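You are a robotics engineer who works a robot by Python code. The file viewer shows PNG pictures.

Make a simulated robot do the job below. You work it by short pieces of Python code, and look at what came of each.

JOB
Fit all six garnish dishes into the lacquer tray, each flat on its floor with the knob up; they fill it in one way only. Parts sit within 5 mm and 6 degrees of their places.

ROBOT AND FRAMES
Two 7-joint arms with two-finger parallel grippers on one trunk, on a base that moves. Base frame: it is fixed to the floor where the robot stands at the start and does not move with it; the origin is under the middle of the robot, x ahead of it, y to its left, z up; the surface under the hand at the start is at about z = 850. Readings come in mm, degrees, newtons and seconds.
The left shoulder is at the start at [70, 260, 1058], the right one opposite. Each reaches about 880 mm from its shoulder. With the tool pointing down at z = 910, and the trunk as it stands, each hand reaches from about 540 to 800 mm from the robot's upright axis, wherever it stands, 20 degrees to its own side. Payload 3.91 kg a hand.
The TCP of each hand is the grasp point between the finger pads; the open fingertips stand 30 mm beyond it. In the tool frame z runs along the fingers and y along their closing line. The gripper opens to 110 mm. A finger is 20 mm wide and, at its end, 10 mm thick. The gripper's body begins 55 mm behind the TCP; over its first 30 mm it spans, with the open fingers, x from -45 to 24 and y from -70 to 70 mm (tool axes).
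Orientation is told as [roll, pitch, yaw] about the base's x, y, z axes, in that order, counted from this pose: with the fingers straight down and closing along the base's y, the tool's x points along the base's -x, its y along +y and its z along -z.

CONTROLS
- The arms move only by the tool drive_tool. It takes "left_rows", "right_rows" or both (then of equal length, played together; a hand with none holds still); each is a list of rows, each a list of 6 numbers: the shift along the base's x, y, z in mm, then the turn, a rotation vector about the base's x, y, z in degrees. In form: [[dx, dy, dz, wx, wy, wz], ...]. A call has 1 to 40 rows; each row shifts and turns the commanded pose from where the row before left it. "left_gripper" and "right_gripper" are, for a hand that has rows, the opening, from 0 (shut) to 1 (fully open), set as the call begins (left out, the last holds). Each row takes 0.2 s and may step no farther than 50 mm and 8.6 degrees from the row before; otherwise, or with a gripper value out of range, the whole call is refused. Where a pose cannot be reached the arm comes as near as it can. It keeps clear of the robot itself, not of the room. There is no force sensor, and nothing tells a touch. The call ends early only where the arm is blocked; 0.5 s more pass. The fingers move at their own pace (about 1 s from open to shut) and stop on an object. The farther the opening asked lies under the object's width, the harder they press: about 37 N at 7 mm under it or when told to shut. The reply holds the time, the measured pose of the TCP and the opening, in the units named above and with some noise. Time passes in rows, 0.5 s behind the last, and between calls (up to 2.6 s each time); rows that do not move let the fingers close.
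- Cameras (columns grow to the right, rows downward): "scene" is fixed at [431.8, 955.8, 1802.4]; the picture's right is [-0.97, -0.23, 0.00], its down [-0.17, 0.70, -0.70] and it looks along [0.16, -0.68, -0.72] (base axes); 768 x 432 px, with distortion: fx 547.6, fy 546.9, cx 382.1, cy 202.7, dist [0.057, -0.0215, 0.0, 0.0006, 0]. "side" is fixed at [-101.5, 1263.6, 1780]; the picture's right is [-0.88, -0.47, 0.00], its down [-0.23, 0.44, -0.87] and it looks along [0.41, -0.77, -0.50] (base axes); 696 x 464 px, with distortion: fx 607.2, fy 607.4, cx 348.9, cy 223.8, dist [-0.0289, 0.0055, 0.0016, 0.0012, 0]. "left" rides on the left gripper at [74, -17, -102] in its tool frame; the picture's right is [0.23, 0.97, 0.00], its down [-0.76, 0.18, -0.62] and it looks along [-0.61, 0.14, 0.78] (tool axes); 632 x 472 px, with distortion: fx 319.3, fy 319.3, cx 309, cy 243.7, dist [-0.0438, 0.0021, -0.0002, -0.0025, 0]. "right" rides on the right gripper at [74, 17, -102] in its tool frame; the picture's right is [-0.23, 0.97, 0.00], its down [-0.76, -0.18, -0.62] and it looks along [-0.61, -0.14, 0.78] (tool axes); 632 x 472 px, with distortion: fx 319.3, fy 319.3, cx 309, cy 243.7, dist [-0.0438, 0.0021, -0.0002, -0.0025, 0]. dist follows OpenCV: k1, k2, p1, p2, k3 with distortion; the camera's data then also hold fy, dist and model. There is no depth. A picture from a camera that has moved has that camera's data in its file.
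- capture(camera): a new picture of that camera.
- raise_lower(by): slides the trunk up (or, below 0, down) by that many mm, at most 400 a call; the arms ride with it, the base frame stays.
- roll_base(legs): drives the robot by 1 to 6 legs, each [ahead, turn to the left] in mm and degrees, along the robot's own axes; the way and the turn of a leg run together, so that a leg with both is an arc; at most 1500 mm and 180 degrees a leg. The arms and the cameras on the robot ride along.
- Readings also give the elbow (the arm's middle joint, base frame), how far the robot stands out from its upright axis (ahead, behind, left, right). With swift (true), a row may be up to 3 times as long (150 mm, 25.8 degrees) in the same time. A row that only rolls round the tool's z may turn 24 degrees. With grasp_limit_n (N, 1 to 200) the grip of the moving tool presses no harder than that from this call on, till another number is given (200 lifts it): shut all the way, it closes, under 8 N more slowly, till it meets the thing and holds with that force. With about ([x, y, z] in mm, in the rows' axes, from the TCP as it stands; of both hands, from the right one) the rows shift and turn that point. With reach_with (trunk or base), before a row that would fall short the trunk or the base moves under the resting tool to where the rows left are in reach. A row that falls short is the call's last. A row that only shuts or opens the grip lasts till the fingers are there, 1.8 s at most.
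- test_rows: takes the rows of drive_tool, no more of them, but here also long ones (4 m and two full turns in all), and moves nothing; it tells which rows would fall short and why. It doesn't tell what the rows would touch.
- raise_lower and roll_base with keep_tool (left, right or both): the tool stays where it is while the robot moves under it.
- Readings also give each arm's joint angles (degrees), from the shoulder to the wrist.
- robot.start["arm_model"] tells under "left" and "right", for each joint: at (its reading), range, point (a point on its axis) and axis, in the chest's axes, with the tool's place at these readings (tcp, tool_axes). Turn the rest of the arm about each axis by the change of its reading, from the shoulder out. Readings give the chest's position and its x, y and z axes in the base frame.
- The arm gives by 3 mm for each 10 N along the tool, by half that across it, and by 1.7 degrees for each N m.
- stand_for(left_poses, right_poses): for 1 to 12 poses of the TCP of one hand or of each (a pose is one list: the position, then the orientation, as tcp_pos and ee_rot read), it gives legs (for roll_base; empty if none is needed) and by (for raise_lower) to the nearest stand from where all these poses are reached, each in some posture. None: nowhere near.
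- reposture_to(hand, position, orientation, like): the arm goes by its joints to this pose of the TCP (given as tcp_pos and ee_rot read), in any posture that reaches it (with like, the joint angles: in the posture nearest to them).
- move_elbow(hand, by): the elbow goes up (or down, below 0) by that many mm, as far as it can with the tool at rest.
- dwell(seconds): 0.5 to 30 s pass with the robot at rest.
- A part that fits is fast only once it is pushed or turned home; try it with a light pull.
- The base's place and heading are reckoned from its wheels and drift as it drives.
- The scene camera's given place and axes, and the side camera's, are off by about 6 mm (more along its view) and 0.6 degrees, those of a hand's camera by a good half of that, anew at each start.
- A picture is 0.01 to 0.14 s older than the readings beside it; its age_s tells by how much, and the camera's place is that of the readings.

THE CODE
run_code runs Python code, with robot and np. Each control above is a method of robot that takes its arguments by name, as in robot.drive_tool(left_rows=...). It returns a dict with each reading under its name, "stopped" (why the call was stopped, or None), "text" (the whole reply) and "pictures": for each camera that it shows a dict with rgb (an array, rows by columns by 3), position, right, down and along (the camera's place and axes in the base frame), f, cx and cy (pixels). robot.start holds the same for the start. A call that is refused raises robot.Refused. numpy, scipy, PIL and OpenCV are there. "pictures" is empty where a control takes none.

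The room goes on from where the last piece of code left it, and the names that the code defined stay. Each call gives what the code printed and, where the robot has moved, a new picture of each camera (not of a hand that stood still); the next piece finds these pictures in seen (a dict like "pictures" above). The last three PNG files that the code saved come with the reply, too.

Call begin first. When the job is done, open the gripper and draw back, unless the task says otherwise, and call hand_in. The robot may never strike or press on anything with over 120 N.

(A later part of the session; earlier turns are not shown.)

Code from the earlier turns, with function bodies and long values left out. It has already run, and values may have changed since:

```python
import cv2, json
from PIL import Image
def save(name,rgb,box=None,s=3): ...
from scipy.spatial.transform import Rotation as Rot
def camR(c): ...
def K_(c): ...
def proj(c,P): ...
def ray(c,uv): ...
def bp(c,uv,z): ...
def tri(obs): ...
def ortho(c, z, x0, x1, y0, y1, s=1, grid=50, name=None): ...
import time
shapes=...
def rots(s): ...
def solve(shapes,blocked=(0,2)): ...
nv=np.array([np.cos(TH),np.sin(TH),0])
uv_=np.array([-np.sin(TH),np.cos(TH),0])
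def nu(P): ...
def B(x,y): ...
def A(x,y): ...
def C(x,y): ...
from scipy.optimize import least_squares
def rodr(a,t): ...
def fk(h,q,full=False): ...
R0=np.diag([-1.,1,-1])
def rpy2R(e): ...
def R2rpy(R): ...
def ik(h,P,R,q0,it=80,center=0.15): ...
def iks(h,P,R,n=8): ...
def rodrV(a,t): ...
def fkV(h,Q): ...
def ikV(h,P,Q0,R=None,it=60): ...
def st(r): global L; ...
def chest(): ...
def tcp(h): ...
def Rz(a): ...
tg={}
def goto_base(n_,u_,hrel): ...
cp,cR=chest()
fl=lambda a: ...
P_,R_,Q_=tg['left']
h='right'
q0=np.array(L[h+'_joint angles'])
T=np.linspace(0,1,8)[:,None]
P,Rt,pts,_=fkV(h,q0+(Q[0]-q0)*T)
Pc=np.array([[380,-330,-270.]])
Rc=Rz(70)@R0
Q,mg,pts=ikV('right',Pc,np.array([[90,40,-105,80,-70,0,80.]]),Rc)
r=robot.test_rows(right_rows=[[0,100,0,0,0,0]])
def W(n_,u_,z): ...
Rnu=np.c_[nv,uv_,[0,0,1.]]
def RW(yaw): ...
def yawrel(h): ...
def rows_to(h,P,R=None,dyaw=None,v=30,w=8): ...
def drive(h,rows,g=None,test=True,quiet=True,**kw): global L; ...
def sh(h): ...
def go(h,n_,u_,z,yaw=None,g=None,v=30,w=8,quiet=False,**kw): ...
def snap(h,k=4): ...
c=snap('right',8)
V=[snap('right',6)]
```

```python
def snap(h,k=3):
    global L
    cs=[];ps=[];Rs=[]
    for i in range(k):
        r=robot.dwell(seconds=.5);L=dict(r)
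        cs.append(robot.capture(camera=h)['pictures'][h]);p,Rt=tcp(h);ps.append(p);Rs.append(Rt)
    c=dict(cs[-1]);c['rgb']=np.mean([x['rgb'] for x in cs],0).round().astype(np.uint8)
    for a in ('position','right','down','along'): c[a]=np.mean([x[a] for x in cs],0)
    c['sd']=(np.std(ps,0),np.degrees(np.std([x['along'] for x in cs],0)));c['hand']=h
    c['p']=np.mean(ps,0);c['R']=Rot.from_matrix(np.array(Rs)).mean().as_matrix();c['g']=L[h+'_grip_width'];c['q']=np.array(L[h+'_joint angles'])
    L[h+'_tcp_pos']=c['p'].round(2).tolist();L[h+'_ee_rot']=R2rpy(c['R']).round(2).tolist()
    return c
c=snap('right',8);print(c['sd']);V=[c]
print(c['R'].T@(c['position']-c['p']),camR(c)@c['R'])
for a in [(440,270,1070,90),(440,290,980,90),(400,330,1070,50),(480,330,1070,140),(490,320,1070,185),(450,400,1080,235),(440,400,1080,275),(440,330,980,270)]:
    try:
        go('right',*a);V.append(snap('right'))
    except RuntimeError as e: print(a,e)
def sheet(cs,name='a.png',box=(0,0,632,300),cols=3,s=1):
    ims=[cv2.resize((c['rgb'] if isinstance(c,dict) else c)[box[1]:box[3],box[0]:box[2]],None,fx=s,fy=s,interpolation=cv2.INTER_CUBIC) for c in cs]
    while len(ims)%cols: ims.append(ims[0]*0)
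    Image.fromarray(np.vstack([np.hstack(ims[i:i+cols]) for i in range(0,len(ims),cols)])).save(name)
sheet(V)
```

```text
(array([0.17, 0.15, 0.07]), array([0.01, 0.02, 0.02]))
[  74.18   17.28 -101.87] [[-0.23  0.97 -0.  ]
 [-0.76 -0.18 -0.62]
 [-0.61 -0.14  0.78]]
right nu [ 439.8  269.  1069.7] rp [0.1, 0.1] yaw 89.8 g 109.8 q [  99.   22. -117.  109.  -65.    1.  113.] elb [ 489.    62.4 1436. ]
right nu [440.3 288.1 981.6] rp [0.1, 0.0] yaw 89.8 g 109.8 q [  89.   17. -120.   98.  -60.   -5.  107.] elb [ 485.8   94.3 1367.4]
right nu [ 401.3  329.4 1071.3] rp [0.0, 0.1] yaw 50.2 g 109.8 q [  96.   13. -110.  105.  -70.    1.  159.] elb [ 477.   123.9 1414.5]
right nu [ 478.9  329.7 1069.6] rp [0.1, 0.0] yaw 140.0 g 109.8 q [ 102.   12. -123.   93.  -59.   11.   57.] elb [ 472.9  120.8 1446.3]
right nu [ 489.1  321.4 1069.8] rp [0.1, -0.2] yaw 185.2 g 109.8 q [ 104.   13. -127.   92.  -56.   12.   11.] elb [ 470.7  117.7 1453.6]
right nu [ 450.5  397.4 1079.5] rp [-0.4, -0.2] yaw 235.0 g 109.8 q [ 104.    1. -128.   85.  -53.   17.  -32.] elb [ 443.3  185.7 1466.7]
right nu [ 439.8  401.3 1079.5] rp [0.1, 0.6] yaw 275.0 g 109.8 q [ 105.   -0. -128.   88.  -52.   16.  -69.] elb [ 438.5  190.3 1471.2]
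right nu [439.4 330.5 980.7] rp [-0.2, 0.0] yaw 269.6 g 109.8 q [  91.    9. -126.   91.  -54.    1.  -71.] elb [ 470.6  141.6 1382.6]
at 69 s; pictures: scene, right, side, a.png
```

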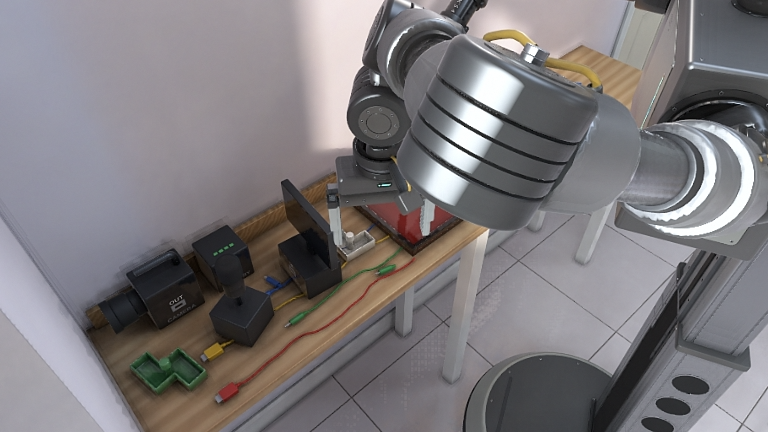

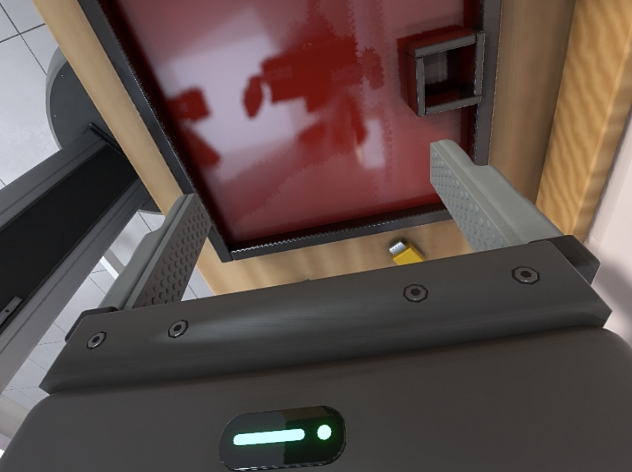

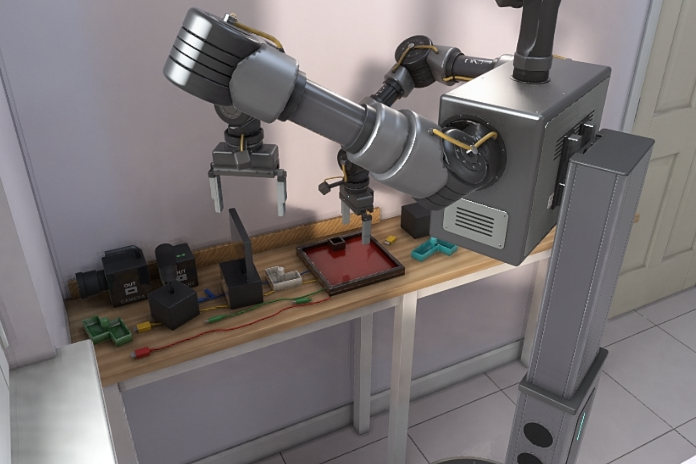

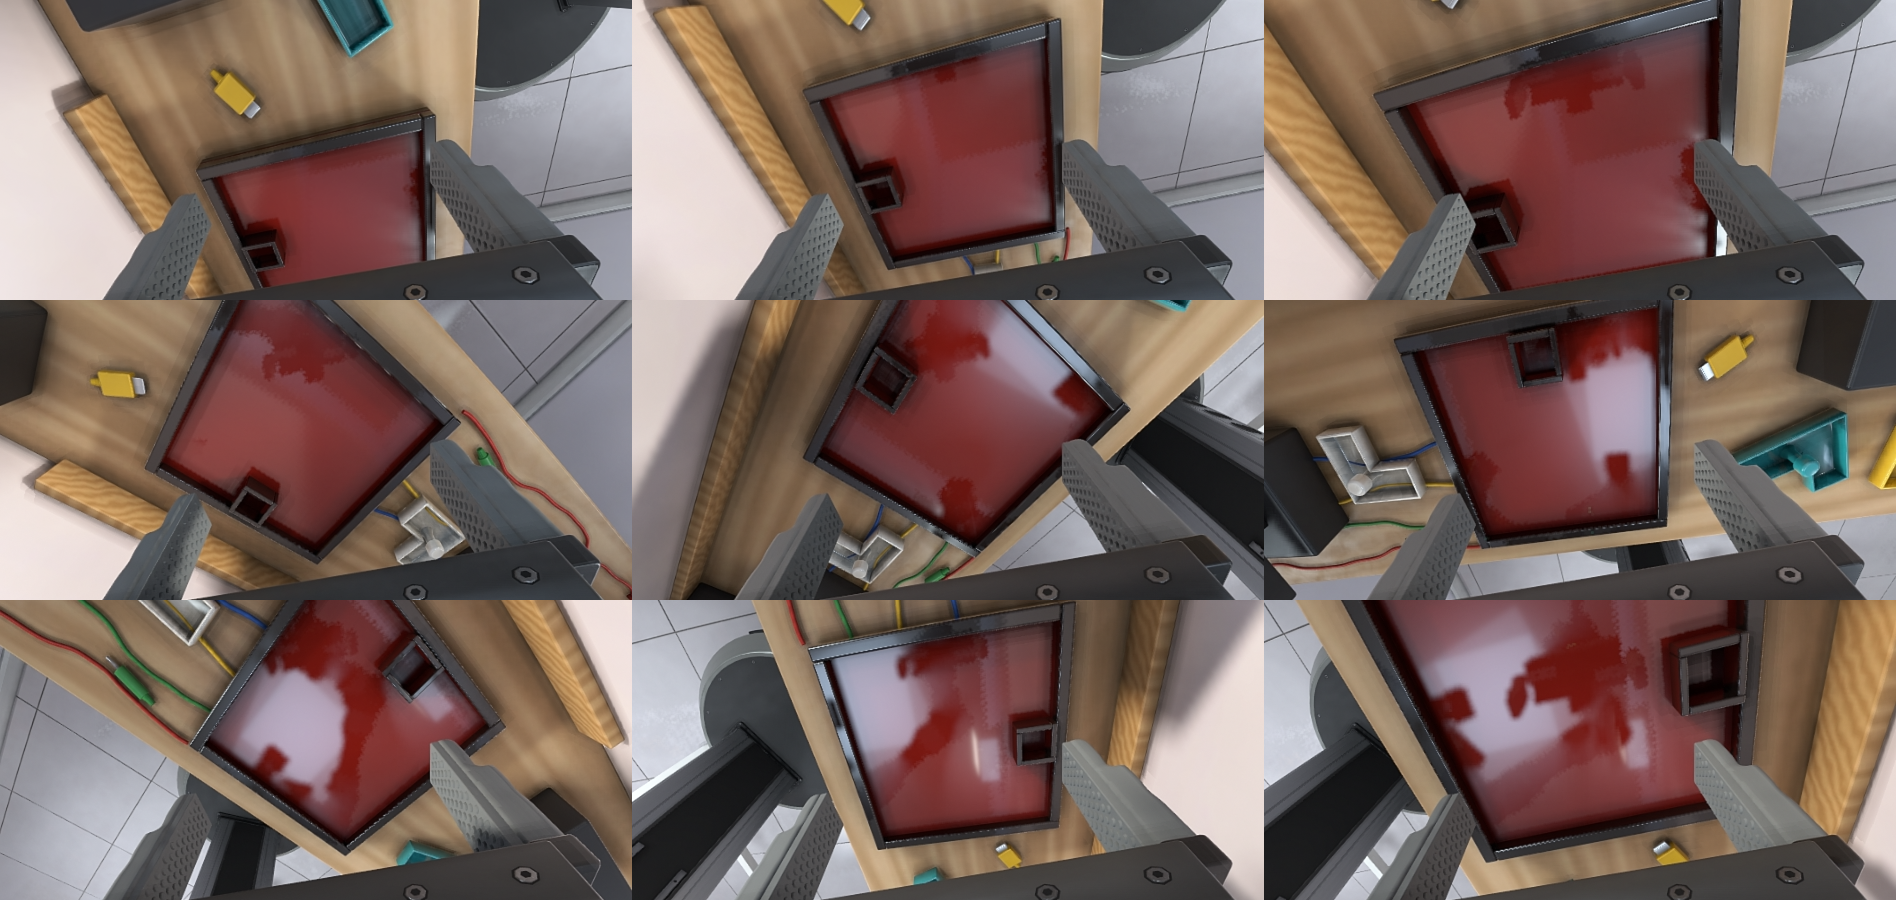

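```python
n0=len(V)
for a in [(420,130,1000,270),(410,100,970,225),(440,-10,1000,270),(440,-50,975,200),(420,-150,980,270),(470,-290,990,270),(490,-330,970,200),(470,-350,975,120),(440,-330,975,60),(400,-200,975,90),(410,-70,975,90),(410,70,975,90)]:
    try:
        go('right',*a);V.append(snap('right'))
    except RuntimeError as e: print(a,e)
sheet(V[n0:])
```

```text
right nu [ 420.7  132.7 1002.2] rp [-0.1, 0.0] yaw 270.3 g 109.8 q [  92.   40. -125.  122.  -60.  -16.  -76.] elb [ 491.7  -55.2 1386.5]
right nu [411.2  97.2 967.8] rp [0.2, -0.1] yaw 225.0 g 109.8 q [  87.   44. -126.  122.  -58.  -21.  -35.] elb [ 488.5  -84.5 1360.3]
right nu [ 439.4   -9.7 1000.2] rp [-0.1, 0.1] yaw 269.8 g 109.8 q [  92.   66. -123.  124.  -62.  -16.  -99.] elb [ 431.7 -218.7 1376.3]
right nu [440.4 -48.9 975.1] rp [-0.3, 0.0] yaw 200.1 g 109.8 q [  84.   72. -120.  120.  -59.  -18.  -40.] elb [ 401.4 -252.2 1362.6]
right nu [ 421.8 -152.2  980.1] rp [0.2, 0.1] yaw 270.1 g 109.8 q [  82.   89. -118.  118.  -57.  -16. -129.] elb [ 319.8 -321.  1375.2]
right nu [ 468.6 -287.7  990.5] rp [-0.2, -0.1] yaw 269.8 g 109.8 q [  81.   97. -112.   94.  -59.   -1. -156.] elb [ 277.6 -342.7 1380.7]
right nu [ 488.8 -331.4  968.6] rp [-0.3, -0.1] yaw 199.8 g 109.8 q [  76.   93. -114.   81.  -52.    6.  -92.] elb [ 299.2 -336.3 1375.3]
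right nu [ 467.6 -350.8  975.2] rp [0.1, 0.1] yaw 120.1 g 109.8 q [  80.   97. -116.   83.  -55.    5.  -16.] elb [ 270.5 -350.2 1373.5]
right nu [ 441.7 -327.4  975. ] rp [-0.1, 0.3] yaw 60.3 g 109.8 q [  84.  101. -118.   92.  -56.   -0.   48.] elb [ 251.9 -357.2 1375.9]
right nu [ 400.9 -200.   973.9] rp [0.4, 0.1] yaw 90.0 g 109.8 q [  79.   96. -117.  116.  -55.  -15.   42.] elb [ 278.5 -342.4 1378. ]
right nu [408.4 -73.4 977.6] rp [0.1, -0.3] yaw 90.0 g 109.8 q [  79.   78. -116.  125.  -59.  -22.   69.] elb [ 380.6 -274.4 1364.1]
right nu [411.1  71.7 974.6] rp [0.1, -0.2] yaw 90.0 g 109.8 q [  79.   52. -114.  124.  -66.  -23.   96.] elb [ 468.  -134.3 1337.9]
at 112 s; pictures: scene, right, side, a.png
```

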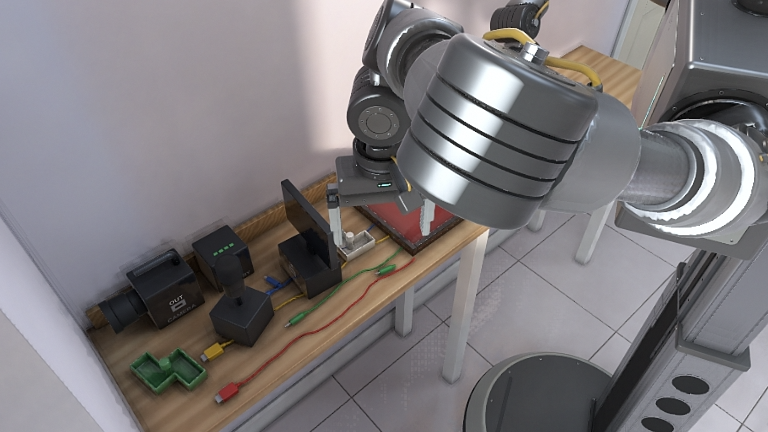

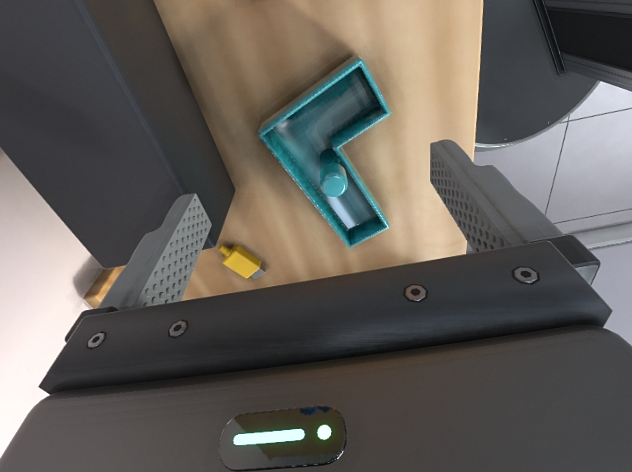

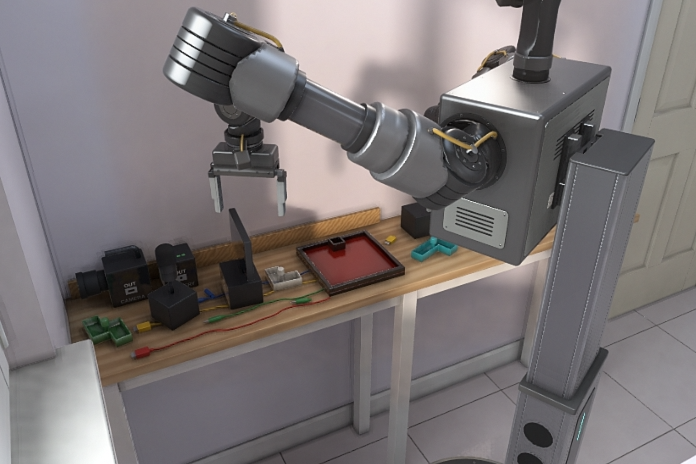

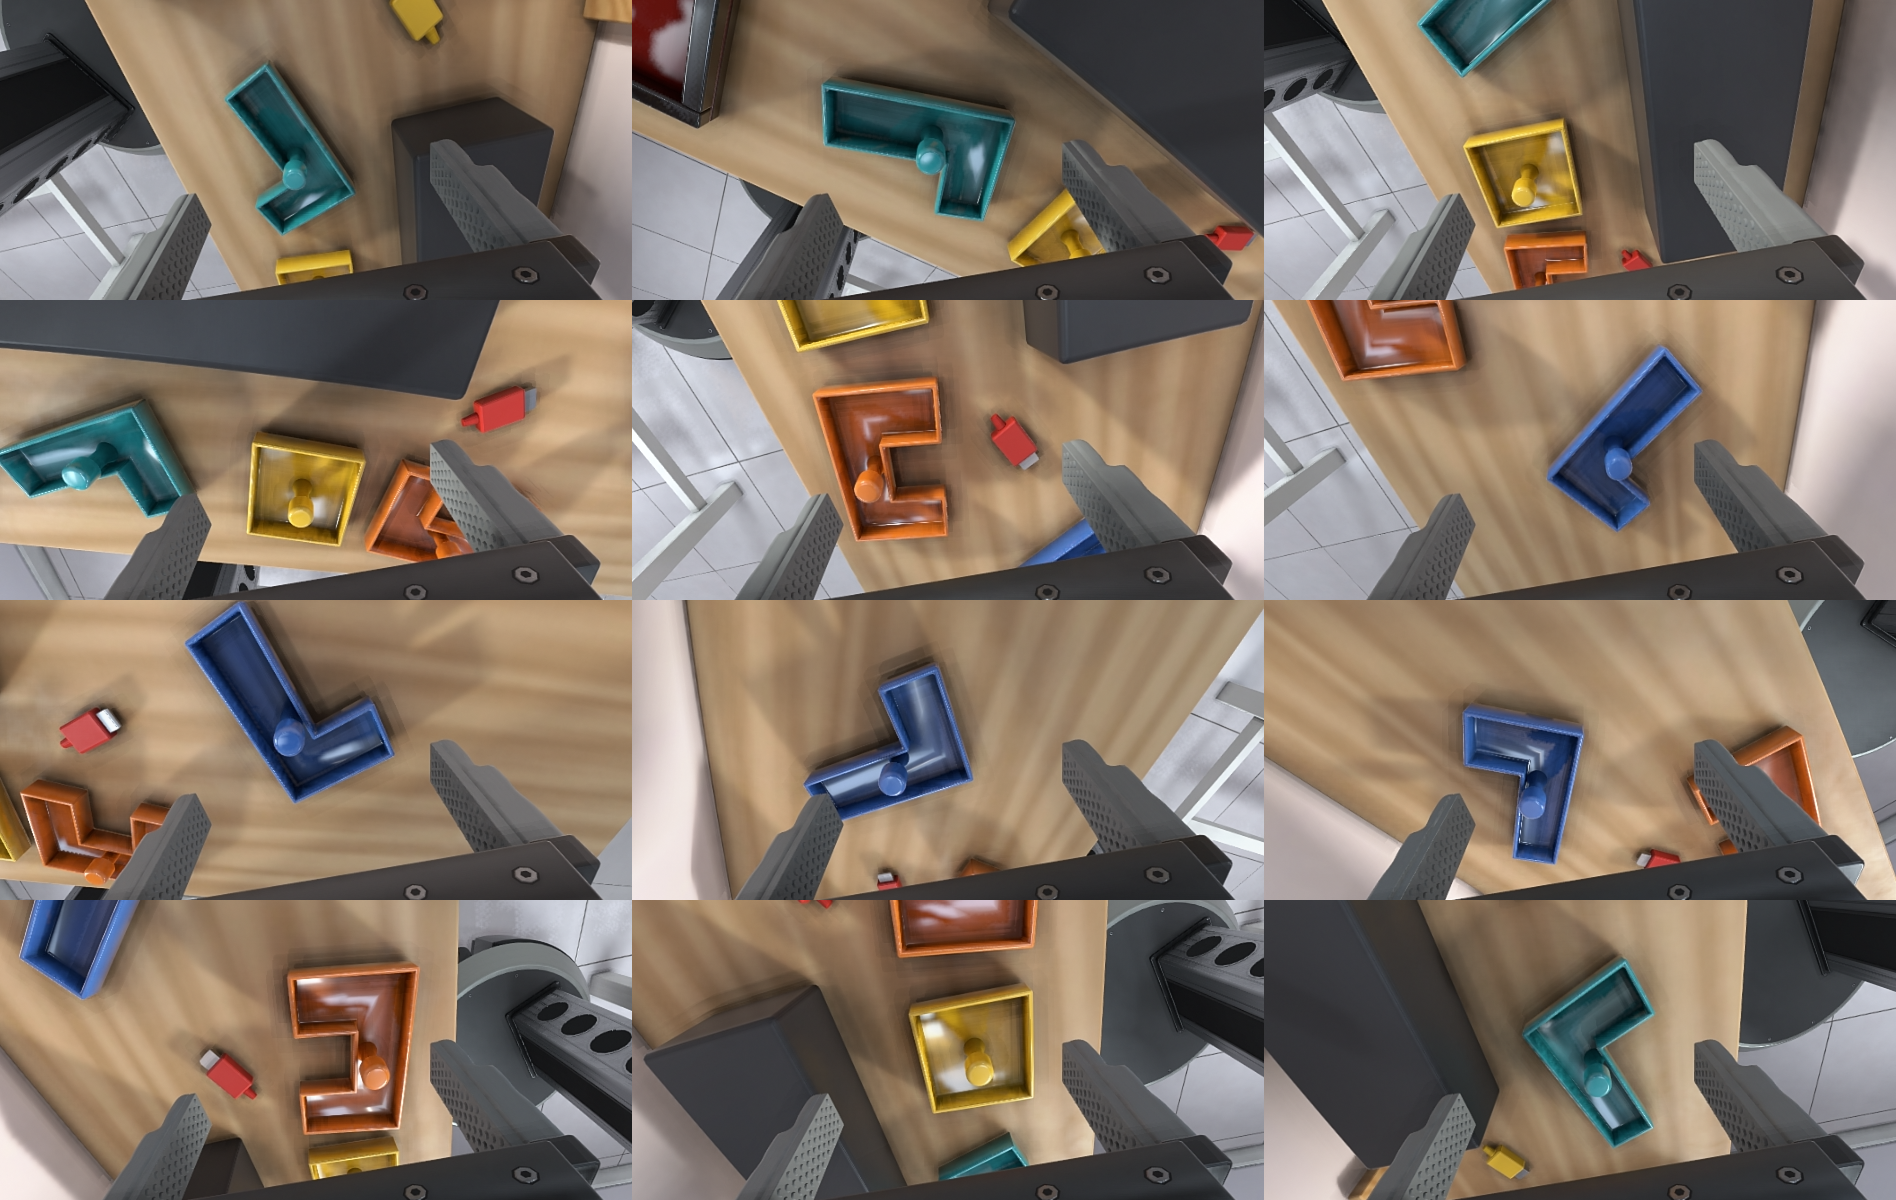

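```python
save('a.png',V[n0+3]['rgb'],(200,100,440,280),6)
save('b.png',V[n0+6]['rgb'],(170,0,410,210),5)
save('c.png',V[8]['rgb'],(330,0,560,280),4)
```

```text
at 112 s; pictures: a.png, b.png, c.png
```

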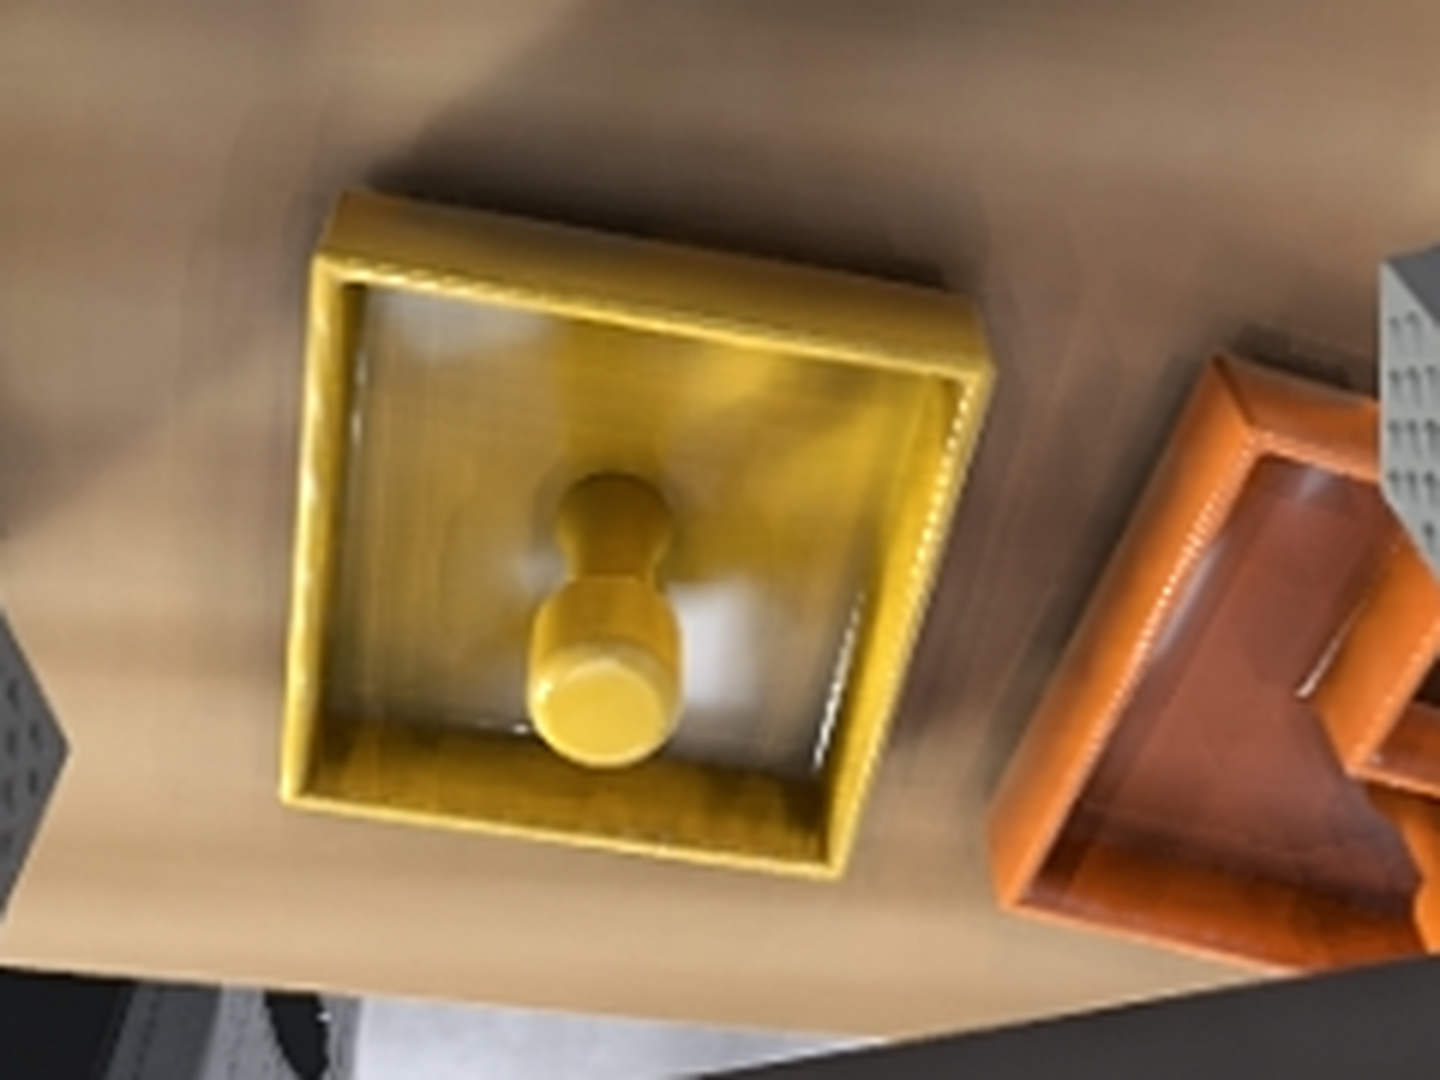

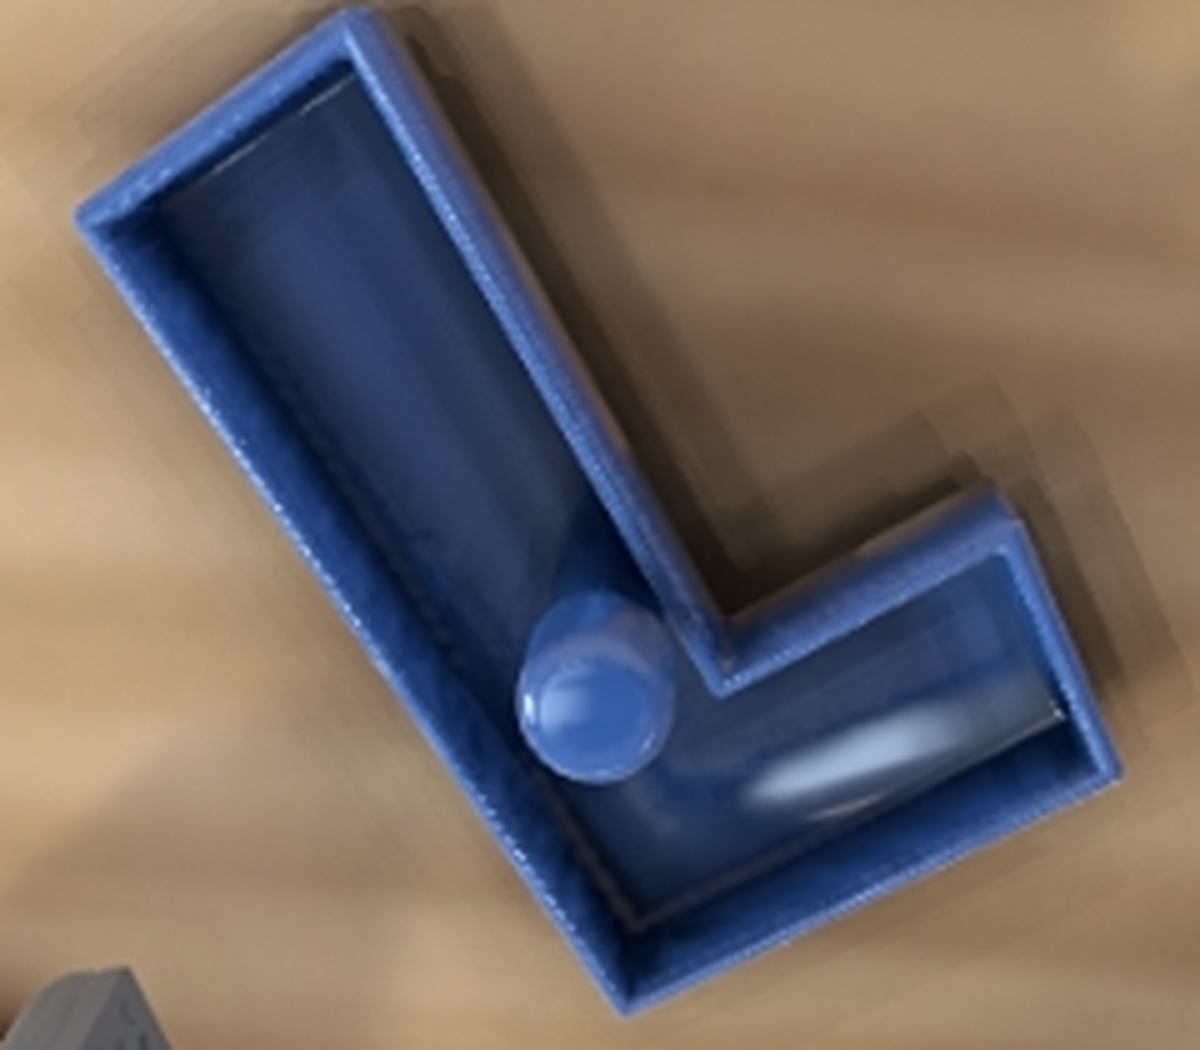

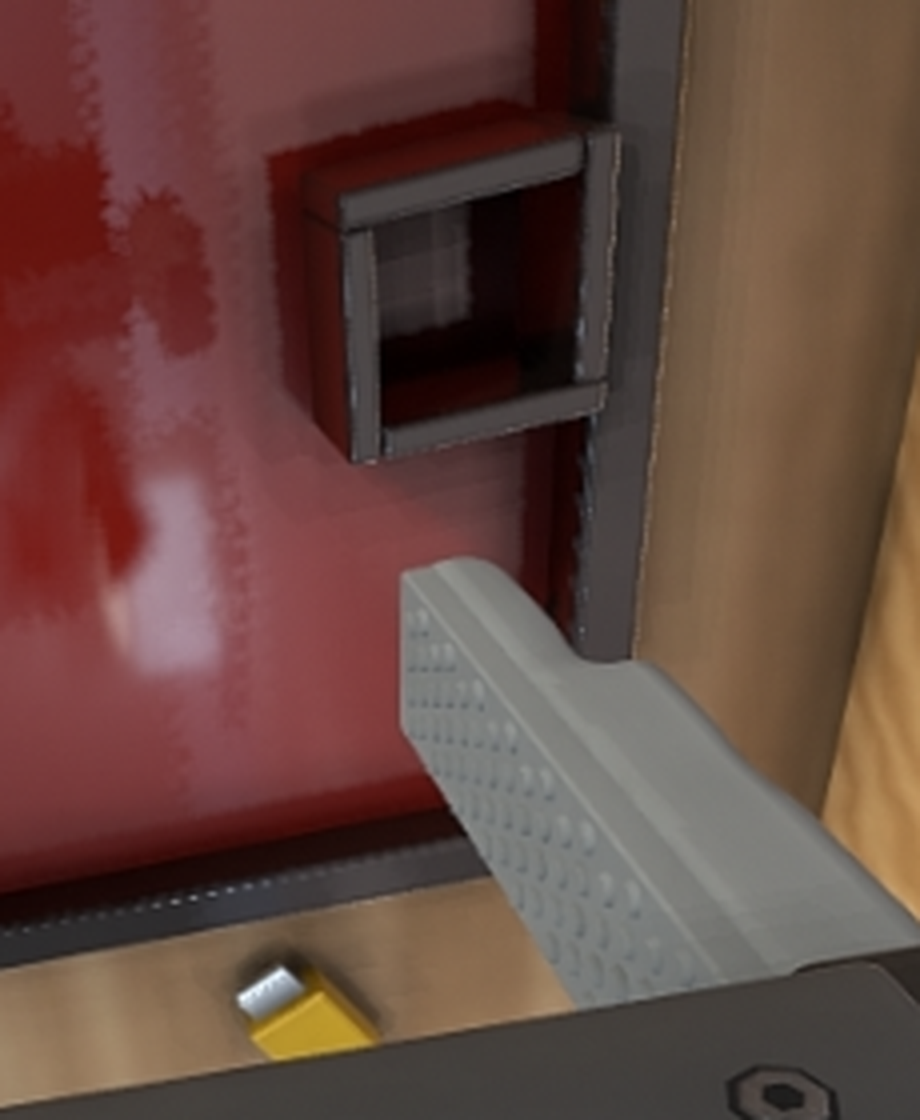

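```python
Tn={'right':(np.array([74.18,17.28,-101.87]),None)}
NOM={}
def nominal(h,cs):
    t=np.mean([c['R'].T@(c['position']-c['p']) for c in cs],0)
    Rr=Rot.from_matrix(np.array([camR(c)@c['R'] for c in cs])).mean().as_matrix()
    NOM[h]=(t,Rr)
nominal('right',V);print(NOM)
CAL={'right':np.zeros(6),'left':np.zeros(6)}
def cam(c,cal=None,dv=None):
    # camera in the table frame (n,u,z)
    h=c['hand'];cal=CAL[h] if cal is None else cal
    t,Rr=NOM[h];Rt=Rnu.T@c['R'];p=Rnu.T@c['p']
    if dv is not None: Rt=Rot.from_rotvec(dv[3:],degrees=True).as_matrix()@Rt;p=p+dv[:3]
    Rc=Rot.from_rotvec(cal[3:6],degrees=True).as_matrix()@Rr@Rt.T
    d=dict(c);d['position']=p+Rt@(t+cal[:3]);d['right'],d['down'],d['along']=Rc
    return d
for i in (9,10,20): print(i,nu(V[i]['p']))
print(tri([(cam(V[9]),(293,177)),(cam(V[10]),(929-632,160)),(cam(V[20]),(333,184))]))
print(tri([(cam(V[9]),(353,193)),(cam(V[10]),(1014-632,120)),(cam(V[20]),(260,134))]))
print(tri([(cam(V[12]),(200+603/6,100+707/6)),(cam(V[19]),(979-632,1073-900))]))
print(tri([(cam(V[1]),(805-632,93)),(cam(V[6]),(504,725-600))]))
ims=[ortho(cam(V[i]),860,n_-90,n_+90,u_-90,u_+90,3,20) for i,n_,u_ in [(10,400,100),(19,380,-50),(13,375,-180),(15,490,-340)]]
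Image.fromarray(np.vstack([np.hstack(ims[:2]),np.hstack(ims[2:])])).save('a.png')
ortho(cam(V[7]),860,310,590,200,480,3.5,20,'b.png');
```

```text
{'right': (array([  73.99,   17.36, -101.83]), array([[-0.23,  0.97,  0.  ],
       [-0.76, -0.18, -0.62],
       [-0.61, -0.14,  0.78]]))}
9 [ 420.6  132.9 1002.2]
10 [411.2  97.3 968. ]
20 [411.1  71.6 974.7]
(array([401.32, 100.7 , 883.09]), [array([1. , 0.5]), array([-1.7,  0.2]), array([-0.1, -0.6])])
(array([444.47,  63.76, 860.36]), [array([0.8, 0.2]), array([-2.7,  1.1]), array([-1.5, -0.8])])
(array([387.8 , -48.91, 885.76]), [array([ 0.4, -0.3]), array([0.4, 0.4])])
(array([559.38, 236.83, 863.52]), [array([-1.6,  0. ]), array([-1.6,  0.4])])
at 112 s; pictures: a.png, b.png
```

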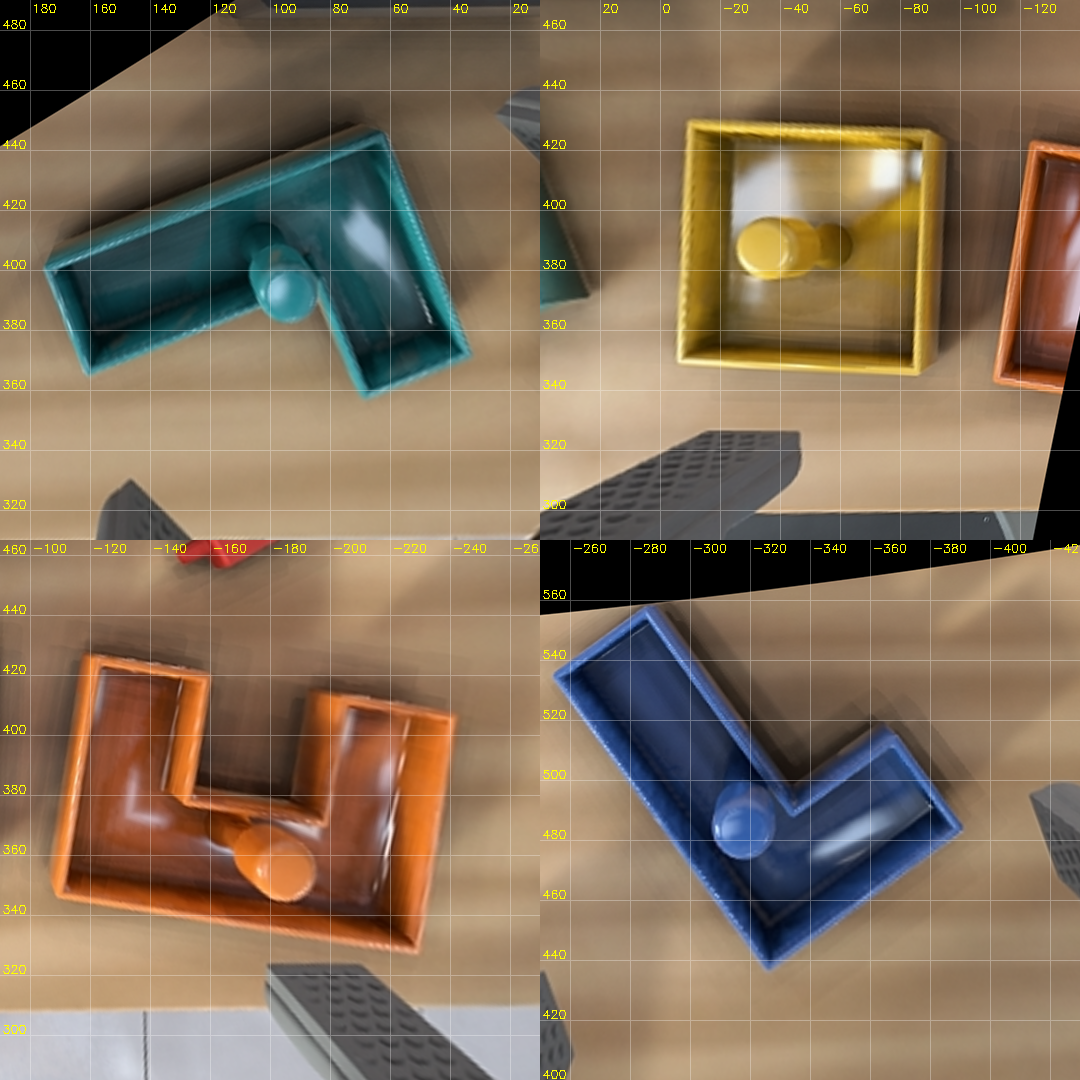

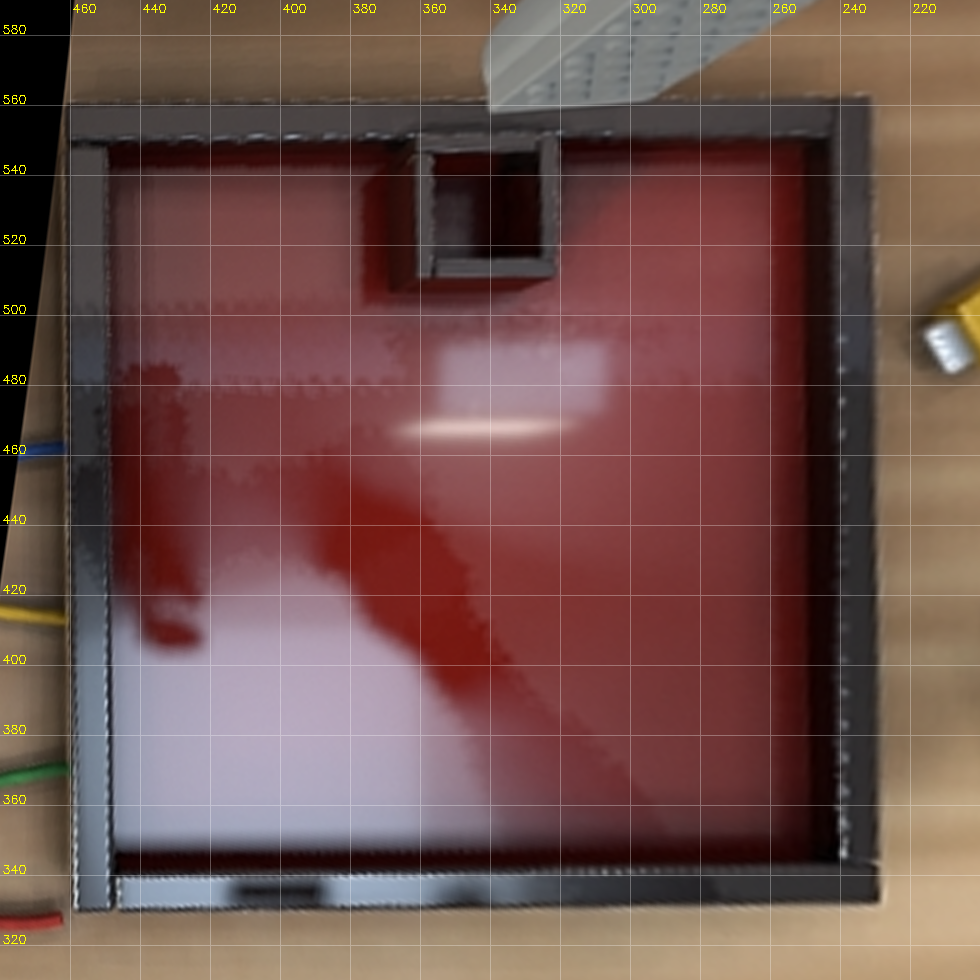

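```python
from scipy.ndimage import map_coordinates, gaussian_filter1d
import itertools
VERT={'white':[(0,0),(0,2),(2,2),(2,1),(1,1),(1,0)],'yellow':[(0,3),(0,5),(2,5),(2,3)],
'green':[(1,0),(1,1),(2,1),(2,2),(4,2),(4,1),(3,1),(3,0)],'blue':[(1,2),(1,3),(3,3),(3,4),(4,4),(4,2)],
'orange':[(2,3),(2,5),(5,5),(5,3),(4,3),(4,4),(3,4),(3,3)],'teal':[(3,0),(3,1),(4,1),(4,3),(5,3),(5,0)]}
sol=solve(shapes)[0]
CEN={k:(2-np.argwhere(sol==k[0])).mean(0) for k in VERT}
FEAT={'teal':(-1,.7,.7),'blue':(-.6,0,1),'yellow':(0,.72,-1),'orange':(1,-.6,-.9),'green':(-.82,1,0),'white':(-.6,0,1),'tray':(-1,0,1),'trayin':(1,-.5,-.5),'cup':(-1,.5,.5)}
G={'pitch':41.,'inset':1.,'z0':838.,'h':22.,'tout':114.5,'tin':104.,'tz':860.,'cupw':19.5,'cupz':870.,'cupn':82.,'kz':885.,'kr':9.,'kb':868.,'zf':843.}
POSE={'teal':[403,98,200.],'yellow':[388,-49,-2.],'orange':[372,-173,-98.],'blue':[492,-322,37.],'tray':[446,345,0.]}
KNOB={k:np.zeros(2) for k in VERT}
def r2(a): a=np.radians(a);return np.array([[np.cos(a),-np.sin(a)],[np.sin(a),np.cos(a)]])
def lpoly(k,G):
    sq=np.array([[1,1],[1,-1],[-1,-1],[-1,1.]])
    if k=='tray': return sq*G['tout']
    if k=='trayin': return (sq*G['tin'])[::-1]
    if k=='cup': return sq*G['cupw']+[G['cupn'],0]
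    v=((2.5-np.array(VERT[k]))-CEN[k])*G['pitch']
    d=np.roll(v,-1,0)-v;d/=np.linalg.norm(d,axis=1)[:,None];nr=np.c_[-d[:,1],d[:,0]]
    return v-G['inset']*(nr+np.roll(nr,1,0))
def base_of(k): return 'tray' if k in('trayin','cup') else k
def place(k,pose,P):
    # P: local points with absolute z as on the table; pose: n,u,theta[,dz,rx,ry]
    P=np.asarray(P,float).copy()
    if len(pose)>4:
        c0=np.array([0,0,G['z0']+20]);P=(P-c0)@Rot.from_rotvec([pose[4],pose[5],0],degrees=True).as_matrix().T+c0
    P[...,:2]=P[...,:2]@r2(pose[2]).T+pose[:2]
    if len(pose)>3: P[...,2]+=pose[3]
    return P
def zr(k,G):
    if k in('tray','trayin'): return G['z0'],G['tz']
    if k=='cup': return G['zf'],G['cupz']
    return G['z0'],G['z0']+G['h']
def solid(k,G,pose):
    v=lpoly(k,G);z0,z1=zr(k,G)
    return place(k,pose,np.c_[v,np.full(len(v),z0)]),place(k,pose,np.c_[v,np.full(len(v),z1)])
def dens(P,n=8): 
    t=np.linspace(0,1,n,endpoint=False)[None,:,None];return (P[:,None]*(1-t)+np.roll(P,-1,0)[:,None]*t).reshape(-1,3)
def fillp(m,c,P,val=1,hull=False):
    uv=proj(c,P if hull else dens(P));uv=uv[uv[:,0]>-5000]
    if len(uv)<3: return
    uv=np.round(uv*16).astype(np.int32)
    if hull: uv=cv2.convexHull(uv)
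    cv2.fillPoly(m,[uv],val,shift=4)
def knobpts(k,pose,z,r=None,n=24,G_=None,kn=None):
    G_=G_ or G;a=np.linspace(0,2*np.pi,n,endpoint=False);r=r or G_['kr'];kn=KNOB[k] if kn is None else kn
    return place(k,pose,np.c_[kn[0]+r*np.cos(a),kn[1]+r*np.sin(a),np.full(n,z)])
def silh(c,k,pose):
    m=np.zeros((472,632),np.uint8);b,t=solid(k,G,pose);fillp(m,c,t);fillp(m,c,b)
    for i in range(len(b)): j=(i+1)%len(b);fillp(m,c,np.array([b[i],b[j],t[j],t[i]]))
    return m
def knobmask(c,k,pose):
    m=np.zeros((472,632),np.uint8);fillp(m,c,np.vstack([knobpts(k,pose,G['kz'],G['kr']+1),knobpts(k,pose,G['z0']+15,G['kr']+1)]),hull=True);return m
def gripmask(c):
    m=np.zeros((472,632),np.uint8);g=c['g']/2;Rt=Rnu.T@c['R'];p=Rnu.T@c['p'];cc=cam(c)
    def box(xs,ys,zs):
        P=np.array(list(itertools.product(np.linspace(*xs,3),np.linspace(*ys,9),np.linspace(*zs,5))));fillp(m,cc,P@Rt.T+p,hull=True)
    for s in(-1,1):
        box((-10,10),(s*g,s*(g+10)),(-55,30));box((-11,11),(s*g,s*(g+17)),(-55,3));box((-14,14),(s*g,s*(g+22)),(-60,-44))
    box((-45,26),(-72,72),(-70,-53))
    m[300:]=1
    return cv2.dilate(m,np.ones((9,9),np.uint8))
def samples(c,poses,keys,srch=3,step=3.,top_only=False,extra=None):
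    cc=cam(c,dv=c.get('dv'));gm=gripmask(c);out=[]
    if extra is not None: gm=gm|extra
    sil={k:silh(cc,k,poses[k]) for k in poses if k!='tray'};km={k:knobmask(cc,k,poses[k]) for k in sil}
    if 'tray' in poses: sil['cup']=silh(cc,'cup',poses['tray'])
    img=c['rgb'].astype(np.float32)
    for k in keys:
        pose=poses[base_of(k)];b,t=solid(k,G,pose);F=img@np.array(FEAT[k],np.float32)
        occ=gm.copy()
        for o in sil:
            if o!=k: occ|=cv2.dilate(sil[o],np.ones((5,5),np.uint8))
        for o in km: occ|=cv2.dilate(km[o],np.ones((5,5),np.uint8))
        own=sil.get(k)
        for i in range(len(b)):
            j=(i+1)%len(b);d=t[j]-t[i];ln=np.linalg.norm(d);nr=np.array([-d[1],d[0],0])/ln
            facing=(cc['position']-t[i])@nr
            lvl=1 if facing<0 else 0
            if k in('tray','trayin','cup') and lvl==0: continue
            if top_only and lvl==0: continue
            A_,B_=(t[i],t[j]) if lvl else (b[i],b[j])
            s=np.arange(4,ln-3.9,step)/ln;P=A_+s[:,None]*(B_-A_)
            uv=proj(cc,P);tg_=proj(cc,P+d/ln)-uv;ok=uv[:,0]>-5000
            tg_/=np.linalg.norm(tg_,axis=1)[:,None]+1e-9;nn=np.c_[-tg_[:,1],tg_[:,0]]
            nn*=np.sign(((proj(cc,P+nr)-uv)*nn).sum(1))[:,None]
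            for q in np.where(ok)[0]:
                ch=(uv[q]+np.array([-3,0,3,srch+1])[:,None]*nn[q]).round().astype(int)
                if ch.min()<3 or ch[:,0].max()>628 or ch[:,1].max()>468 or occ[ch[:,1],ch[:,0]].any(): continue
                if own is not None and own[ch[2:,1],ch[2:,0]].any(): continue
                o=np.arange(-srch-2,srch+2.01,.25);pp=uv[q]+o[:,None,None]*nn[q]+np.array([-1.5,0,1.5])[None,:,None]*tg_[q]
                pr=map_coordinates(F,[pp[...,1],pp[...,0]],order=1,mode='nearest').mean(1)
                sg=-1 if k!='trayin' else 1
                gr=sg*gaussian_filter1d(pr,2.5,order=1)*4;m=8+np.argmax(gr[8:-8])
                if gr[m]<4 or m in(8,len(o)-9): continue
                dd=(gr[m-1]-gr[m+1])/(2*(gr[m-1]-2*gr[m]+gr[m+1]))
                out.append((k,i,lvl,s[q],*(uv[q]+(o[m]+dd*.25)*nn[q]),*nn[q],min(1,gr[m]/15)*(1 if lvl else .4)))
    res={}
    for k in keys:
        a=np.array([x[1:] for x in out if x[0]==k])
        if len(a): res[k]=a
    return res
def resid(cc,k,a,G_,pose):
    b,t=solid(k,G_,pose);i=a[:,0].astype(int);j=(i+1)%len(b);l=a[:,1:2];s=a[:,2:3]
    P=(l*t[i]+(1-l)*b[i])*(1-s)+(l*t[j]+(1-l)*b[j])*s
    return ((proj(cc,P)-a[:,3:5])*a[:,5:7]).sum(1)
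def overlay(c,poses,s=2.4,box=(0,0,632,300),smp=None,name=None):
    cc=cam(c,dv=c.get('dv'));im=cv2.resize(c['rgb'][box[1]:box[3],box[0]:box[2]],None,fx=s,fy=s,interpolation=cv2.INTER_CUBIC)
    def tr(uv): return np.round(((uv-box[:2]+.5)*s-.5)*16).astype(np.int32)
    def pl(P,col):
        uv=proj(cc,dens(P))
        if uv.min()>-5000: cv2.polylines(im,[tr(uv)],True,col,1,cv2.LINE_AA,4)
    for k in list(poses)+(['trayin','cup'] if 'tray' in poses else []):
        b,t=solid(k,G,poses[base_of(k)]);pl(t,(255,255,255))
        if k in VERT: pl(b,(255,0,255));pl(knobpts(k,poses[k],G['kz']),(255,255,255))
    for k,a in (smp or {}).items():
        for p in tr(a[:,3:5]): cv2.circle(im,tuple(int(x) for x in p),20,(0,255,0),-1,cv2.LINE_AA,4)
    if name: Image.fromarray(im).save(name)
    return im
def bundle(views,poses,keys,gk,srch,cal=None,dv=False,fix=()):
    SM=[samples(c,poses,keys,srch) for c in views];pk=[k for k in poses if k not in fix and any(base_of(x)==k for x in keys)]
    x0=np.r_[CAL[cal] if cal else [],[G[g] for g in gk],np.concatenate([poses[k] for k in pk]),np.concatenate([c.get('dv',np.zeros(6)) for c in views]) if dv else []]
    def un(x):
        i=6 if cal else 0;G_=dict(G);G_.update(zip(gk,x[i:i+len(gk)]));i+=len(gk);ps=dict(poses)
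        for k in pk: ps[k]=x[i:i+len(poses[k])];i+=len(poses[k])
        return (x[:6] if cal else None),G_,ps,(x[i:].reshape(-1,6) if dv else [c.get('dv') for c in views])
    def f(x,raw=False):
        cl,G_,ps,dvs=un(x);o=[]
        for c,sm,d in zip(views,SM,dvs):
            cc=cam(c,cl,d)
            for k,a in sm.items(): o.append(resid(cc,k,a,G_,ps[base_of(k)])*(1 if raw else a[:,7]))
        if raw: return np.concatenate(o)
        if dv: o.append((dvs/np.array([.25,.25,.25,.04,.04,.04])).ravel()*.6)
        if cal: o.append(cl/np.array([4,4,4,.5,.5,.5])*.3)
        o.append((x-x0)*.01)
        return np.concatenate(o)
    r=least_squares(f,x0,loss='soft_l1',f_scale=.3,x_scale='jac',max_nfev=15,diff_step=None)
    cl,G_,ps,dvs=un(r.x);G.update(G_)
    for k in pk: poses[k]=np.array(ps[k])
    if cal: CAL[cal]=np.array(cl)
    if dv:
        for c,d in zip(views,dvs): c['dv']=d.copy()
    e=f(r.x,True);print('n',len(e),'median|e| %.2f px'%np.median(abs(e)),'rms %.2f'%e.std());return SM
KEYS=['teal','yellow','orange','blue','tray']
t0=time.time()
for sr in (8,6,3):
    SM=bundle(V,POSE,KEYS,['pitch','inset','z0','h','tout','tz'],sr,'right');print(CAL['right'],{k:round(float(v),2) for k,v in G.items()},POSE,time.time()-t0)
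sheet([overlay(V[i],POSE,1.5,smp=SM[i]) for i in (1,5,10,12,15,18)],box=(0,0,948,450),cols=2)
```

```text
n 3220 median|e| 0.54 px rms 1.29
[-1.43 -2.53 -6.05  0.08 -0.31  0.14] {'pitch': 40.05, 'inset': 1.3, 'z0': 855.22, 'h': 18.63, 'tout': 112.8, 'tin': 104.0, 'tz': 874.2, 'cupw': 19.5, 'cupz': 870.0, 'cupn': 82.0, 'kz': 885.0, 'kr': 9.0, 'kb': 868.0, 'zf': 843.0} {'teal': array([399.18,  99.41, 201.65]), 'yellow': array([389.94, -48.3 ,  -2.51]), 'orange': array([ 372.75, -172.94,  -99.09]), 'blue': array([ 494.2 , -318.73,   36.18]), 'tray': array([445.26, 346.  ,   0.87])} 19.701300144195557
n 2978 median|e| 0.66 px rms 1.45
[ -1.46  -2.59 -26.13   0.12  -0.31   0.1 ] {'pitch': 40.01, 'inset': 1.33, 'z0': 876.58, 'h': 17.62, 'tout': 112.55, 'tin': 104.0, 'tz': 895.05, 'cupw': 19.5, 'cupz': 870.0, 'cupn': 82.0, 'kz': 885.0, 'kr': 9.0, 'kb': 868.0, 'zf': 843.0} {'teal': array([398.79,  99.48, 201.88]), 'yellow': array([389.94, -47.9 ,  -2.45]), 'orange': array([ 372.98, -173.09,  -99.27]), 'blue': array([ 494.46, -318.57,   35.84]), 'tray': array([445.3 , 345.87,   0.89])} 29.50113344192505
n 1946 median|e| 0.61 px rms 1.13
[ -1.31  -2.89 -20.65   0.14  -0.36   0.03] {'pitch': 40.12, 'inset': 1.55, 'z0': 871.23, 'h': 18.48, 'tout': 112.75, 'tin': 104.0, 'tz': 889.05, 'cupw': 19.5, 'cupz': 870.0, 'cupn': 82.0, 'kz': 885.0, 'kr': 9.0, 'kb': 868.0, 'zf': 843.0} {'teal': array([398.95,  99.43, 201.95]), 'yellow': array([389.76, -48.28,  -2.01]), 'orange': array([ 373.15, -173.22,  -99.4 ]), 'blue': array([ 494.55, -318.55,   35.74]), 'tray': array([445.43, 345.77,   0.91])} 45.526119232177734
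at 112 s; pictures: a.png
```

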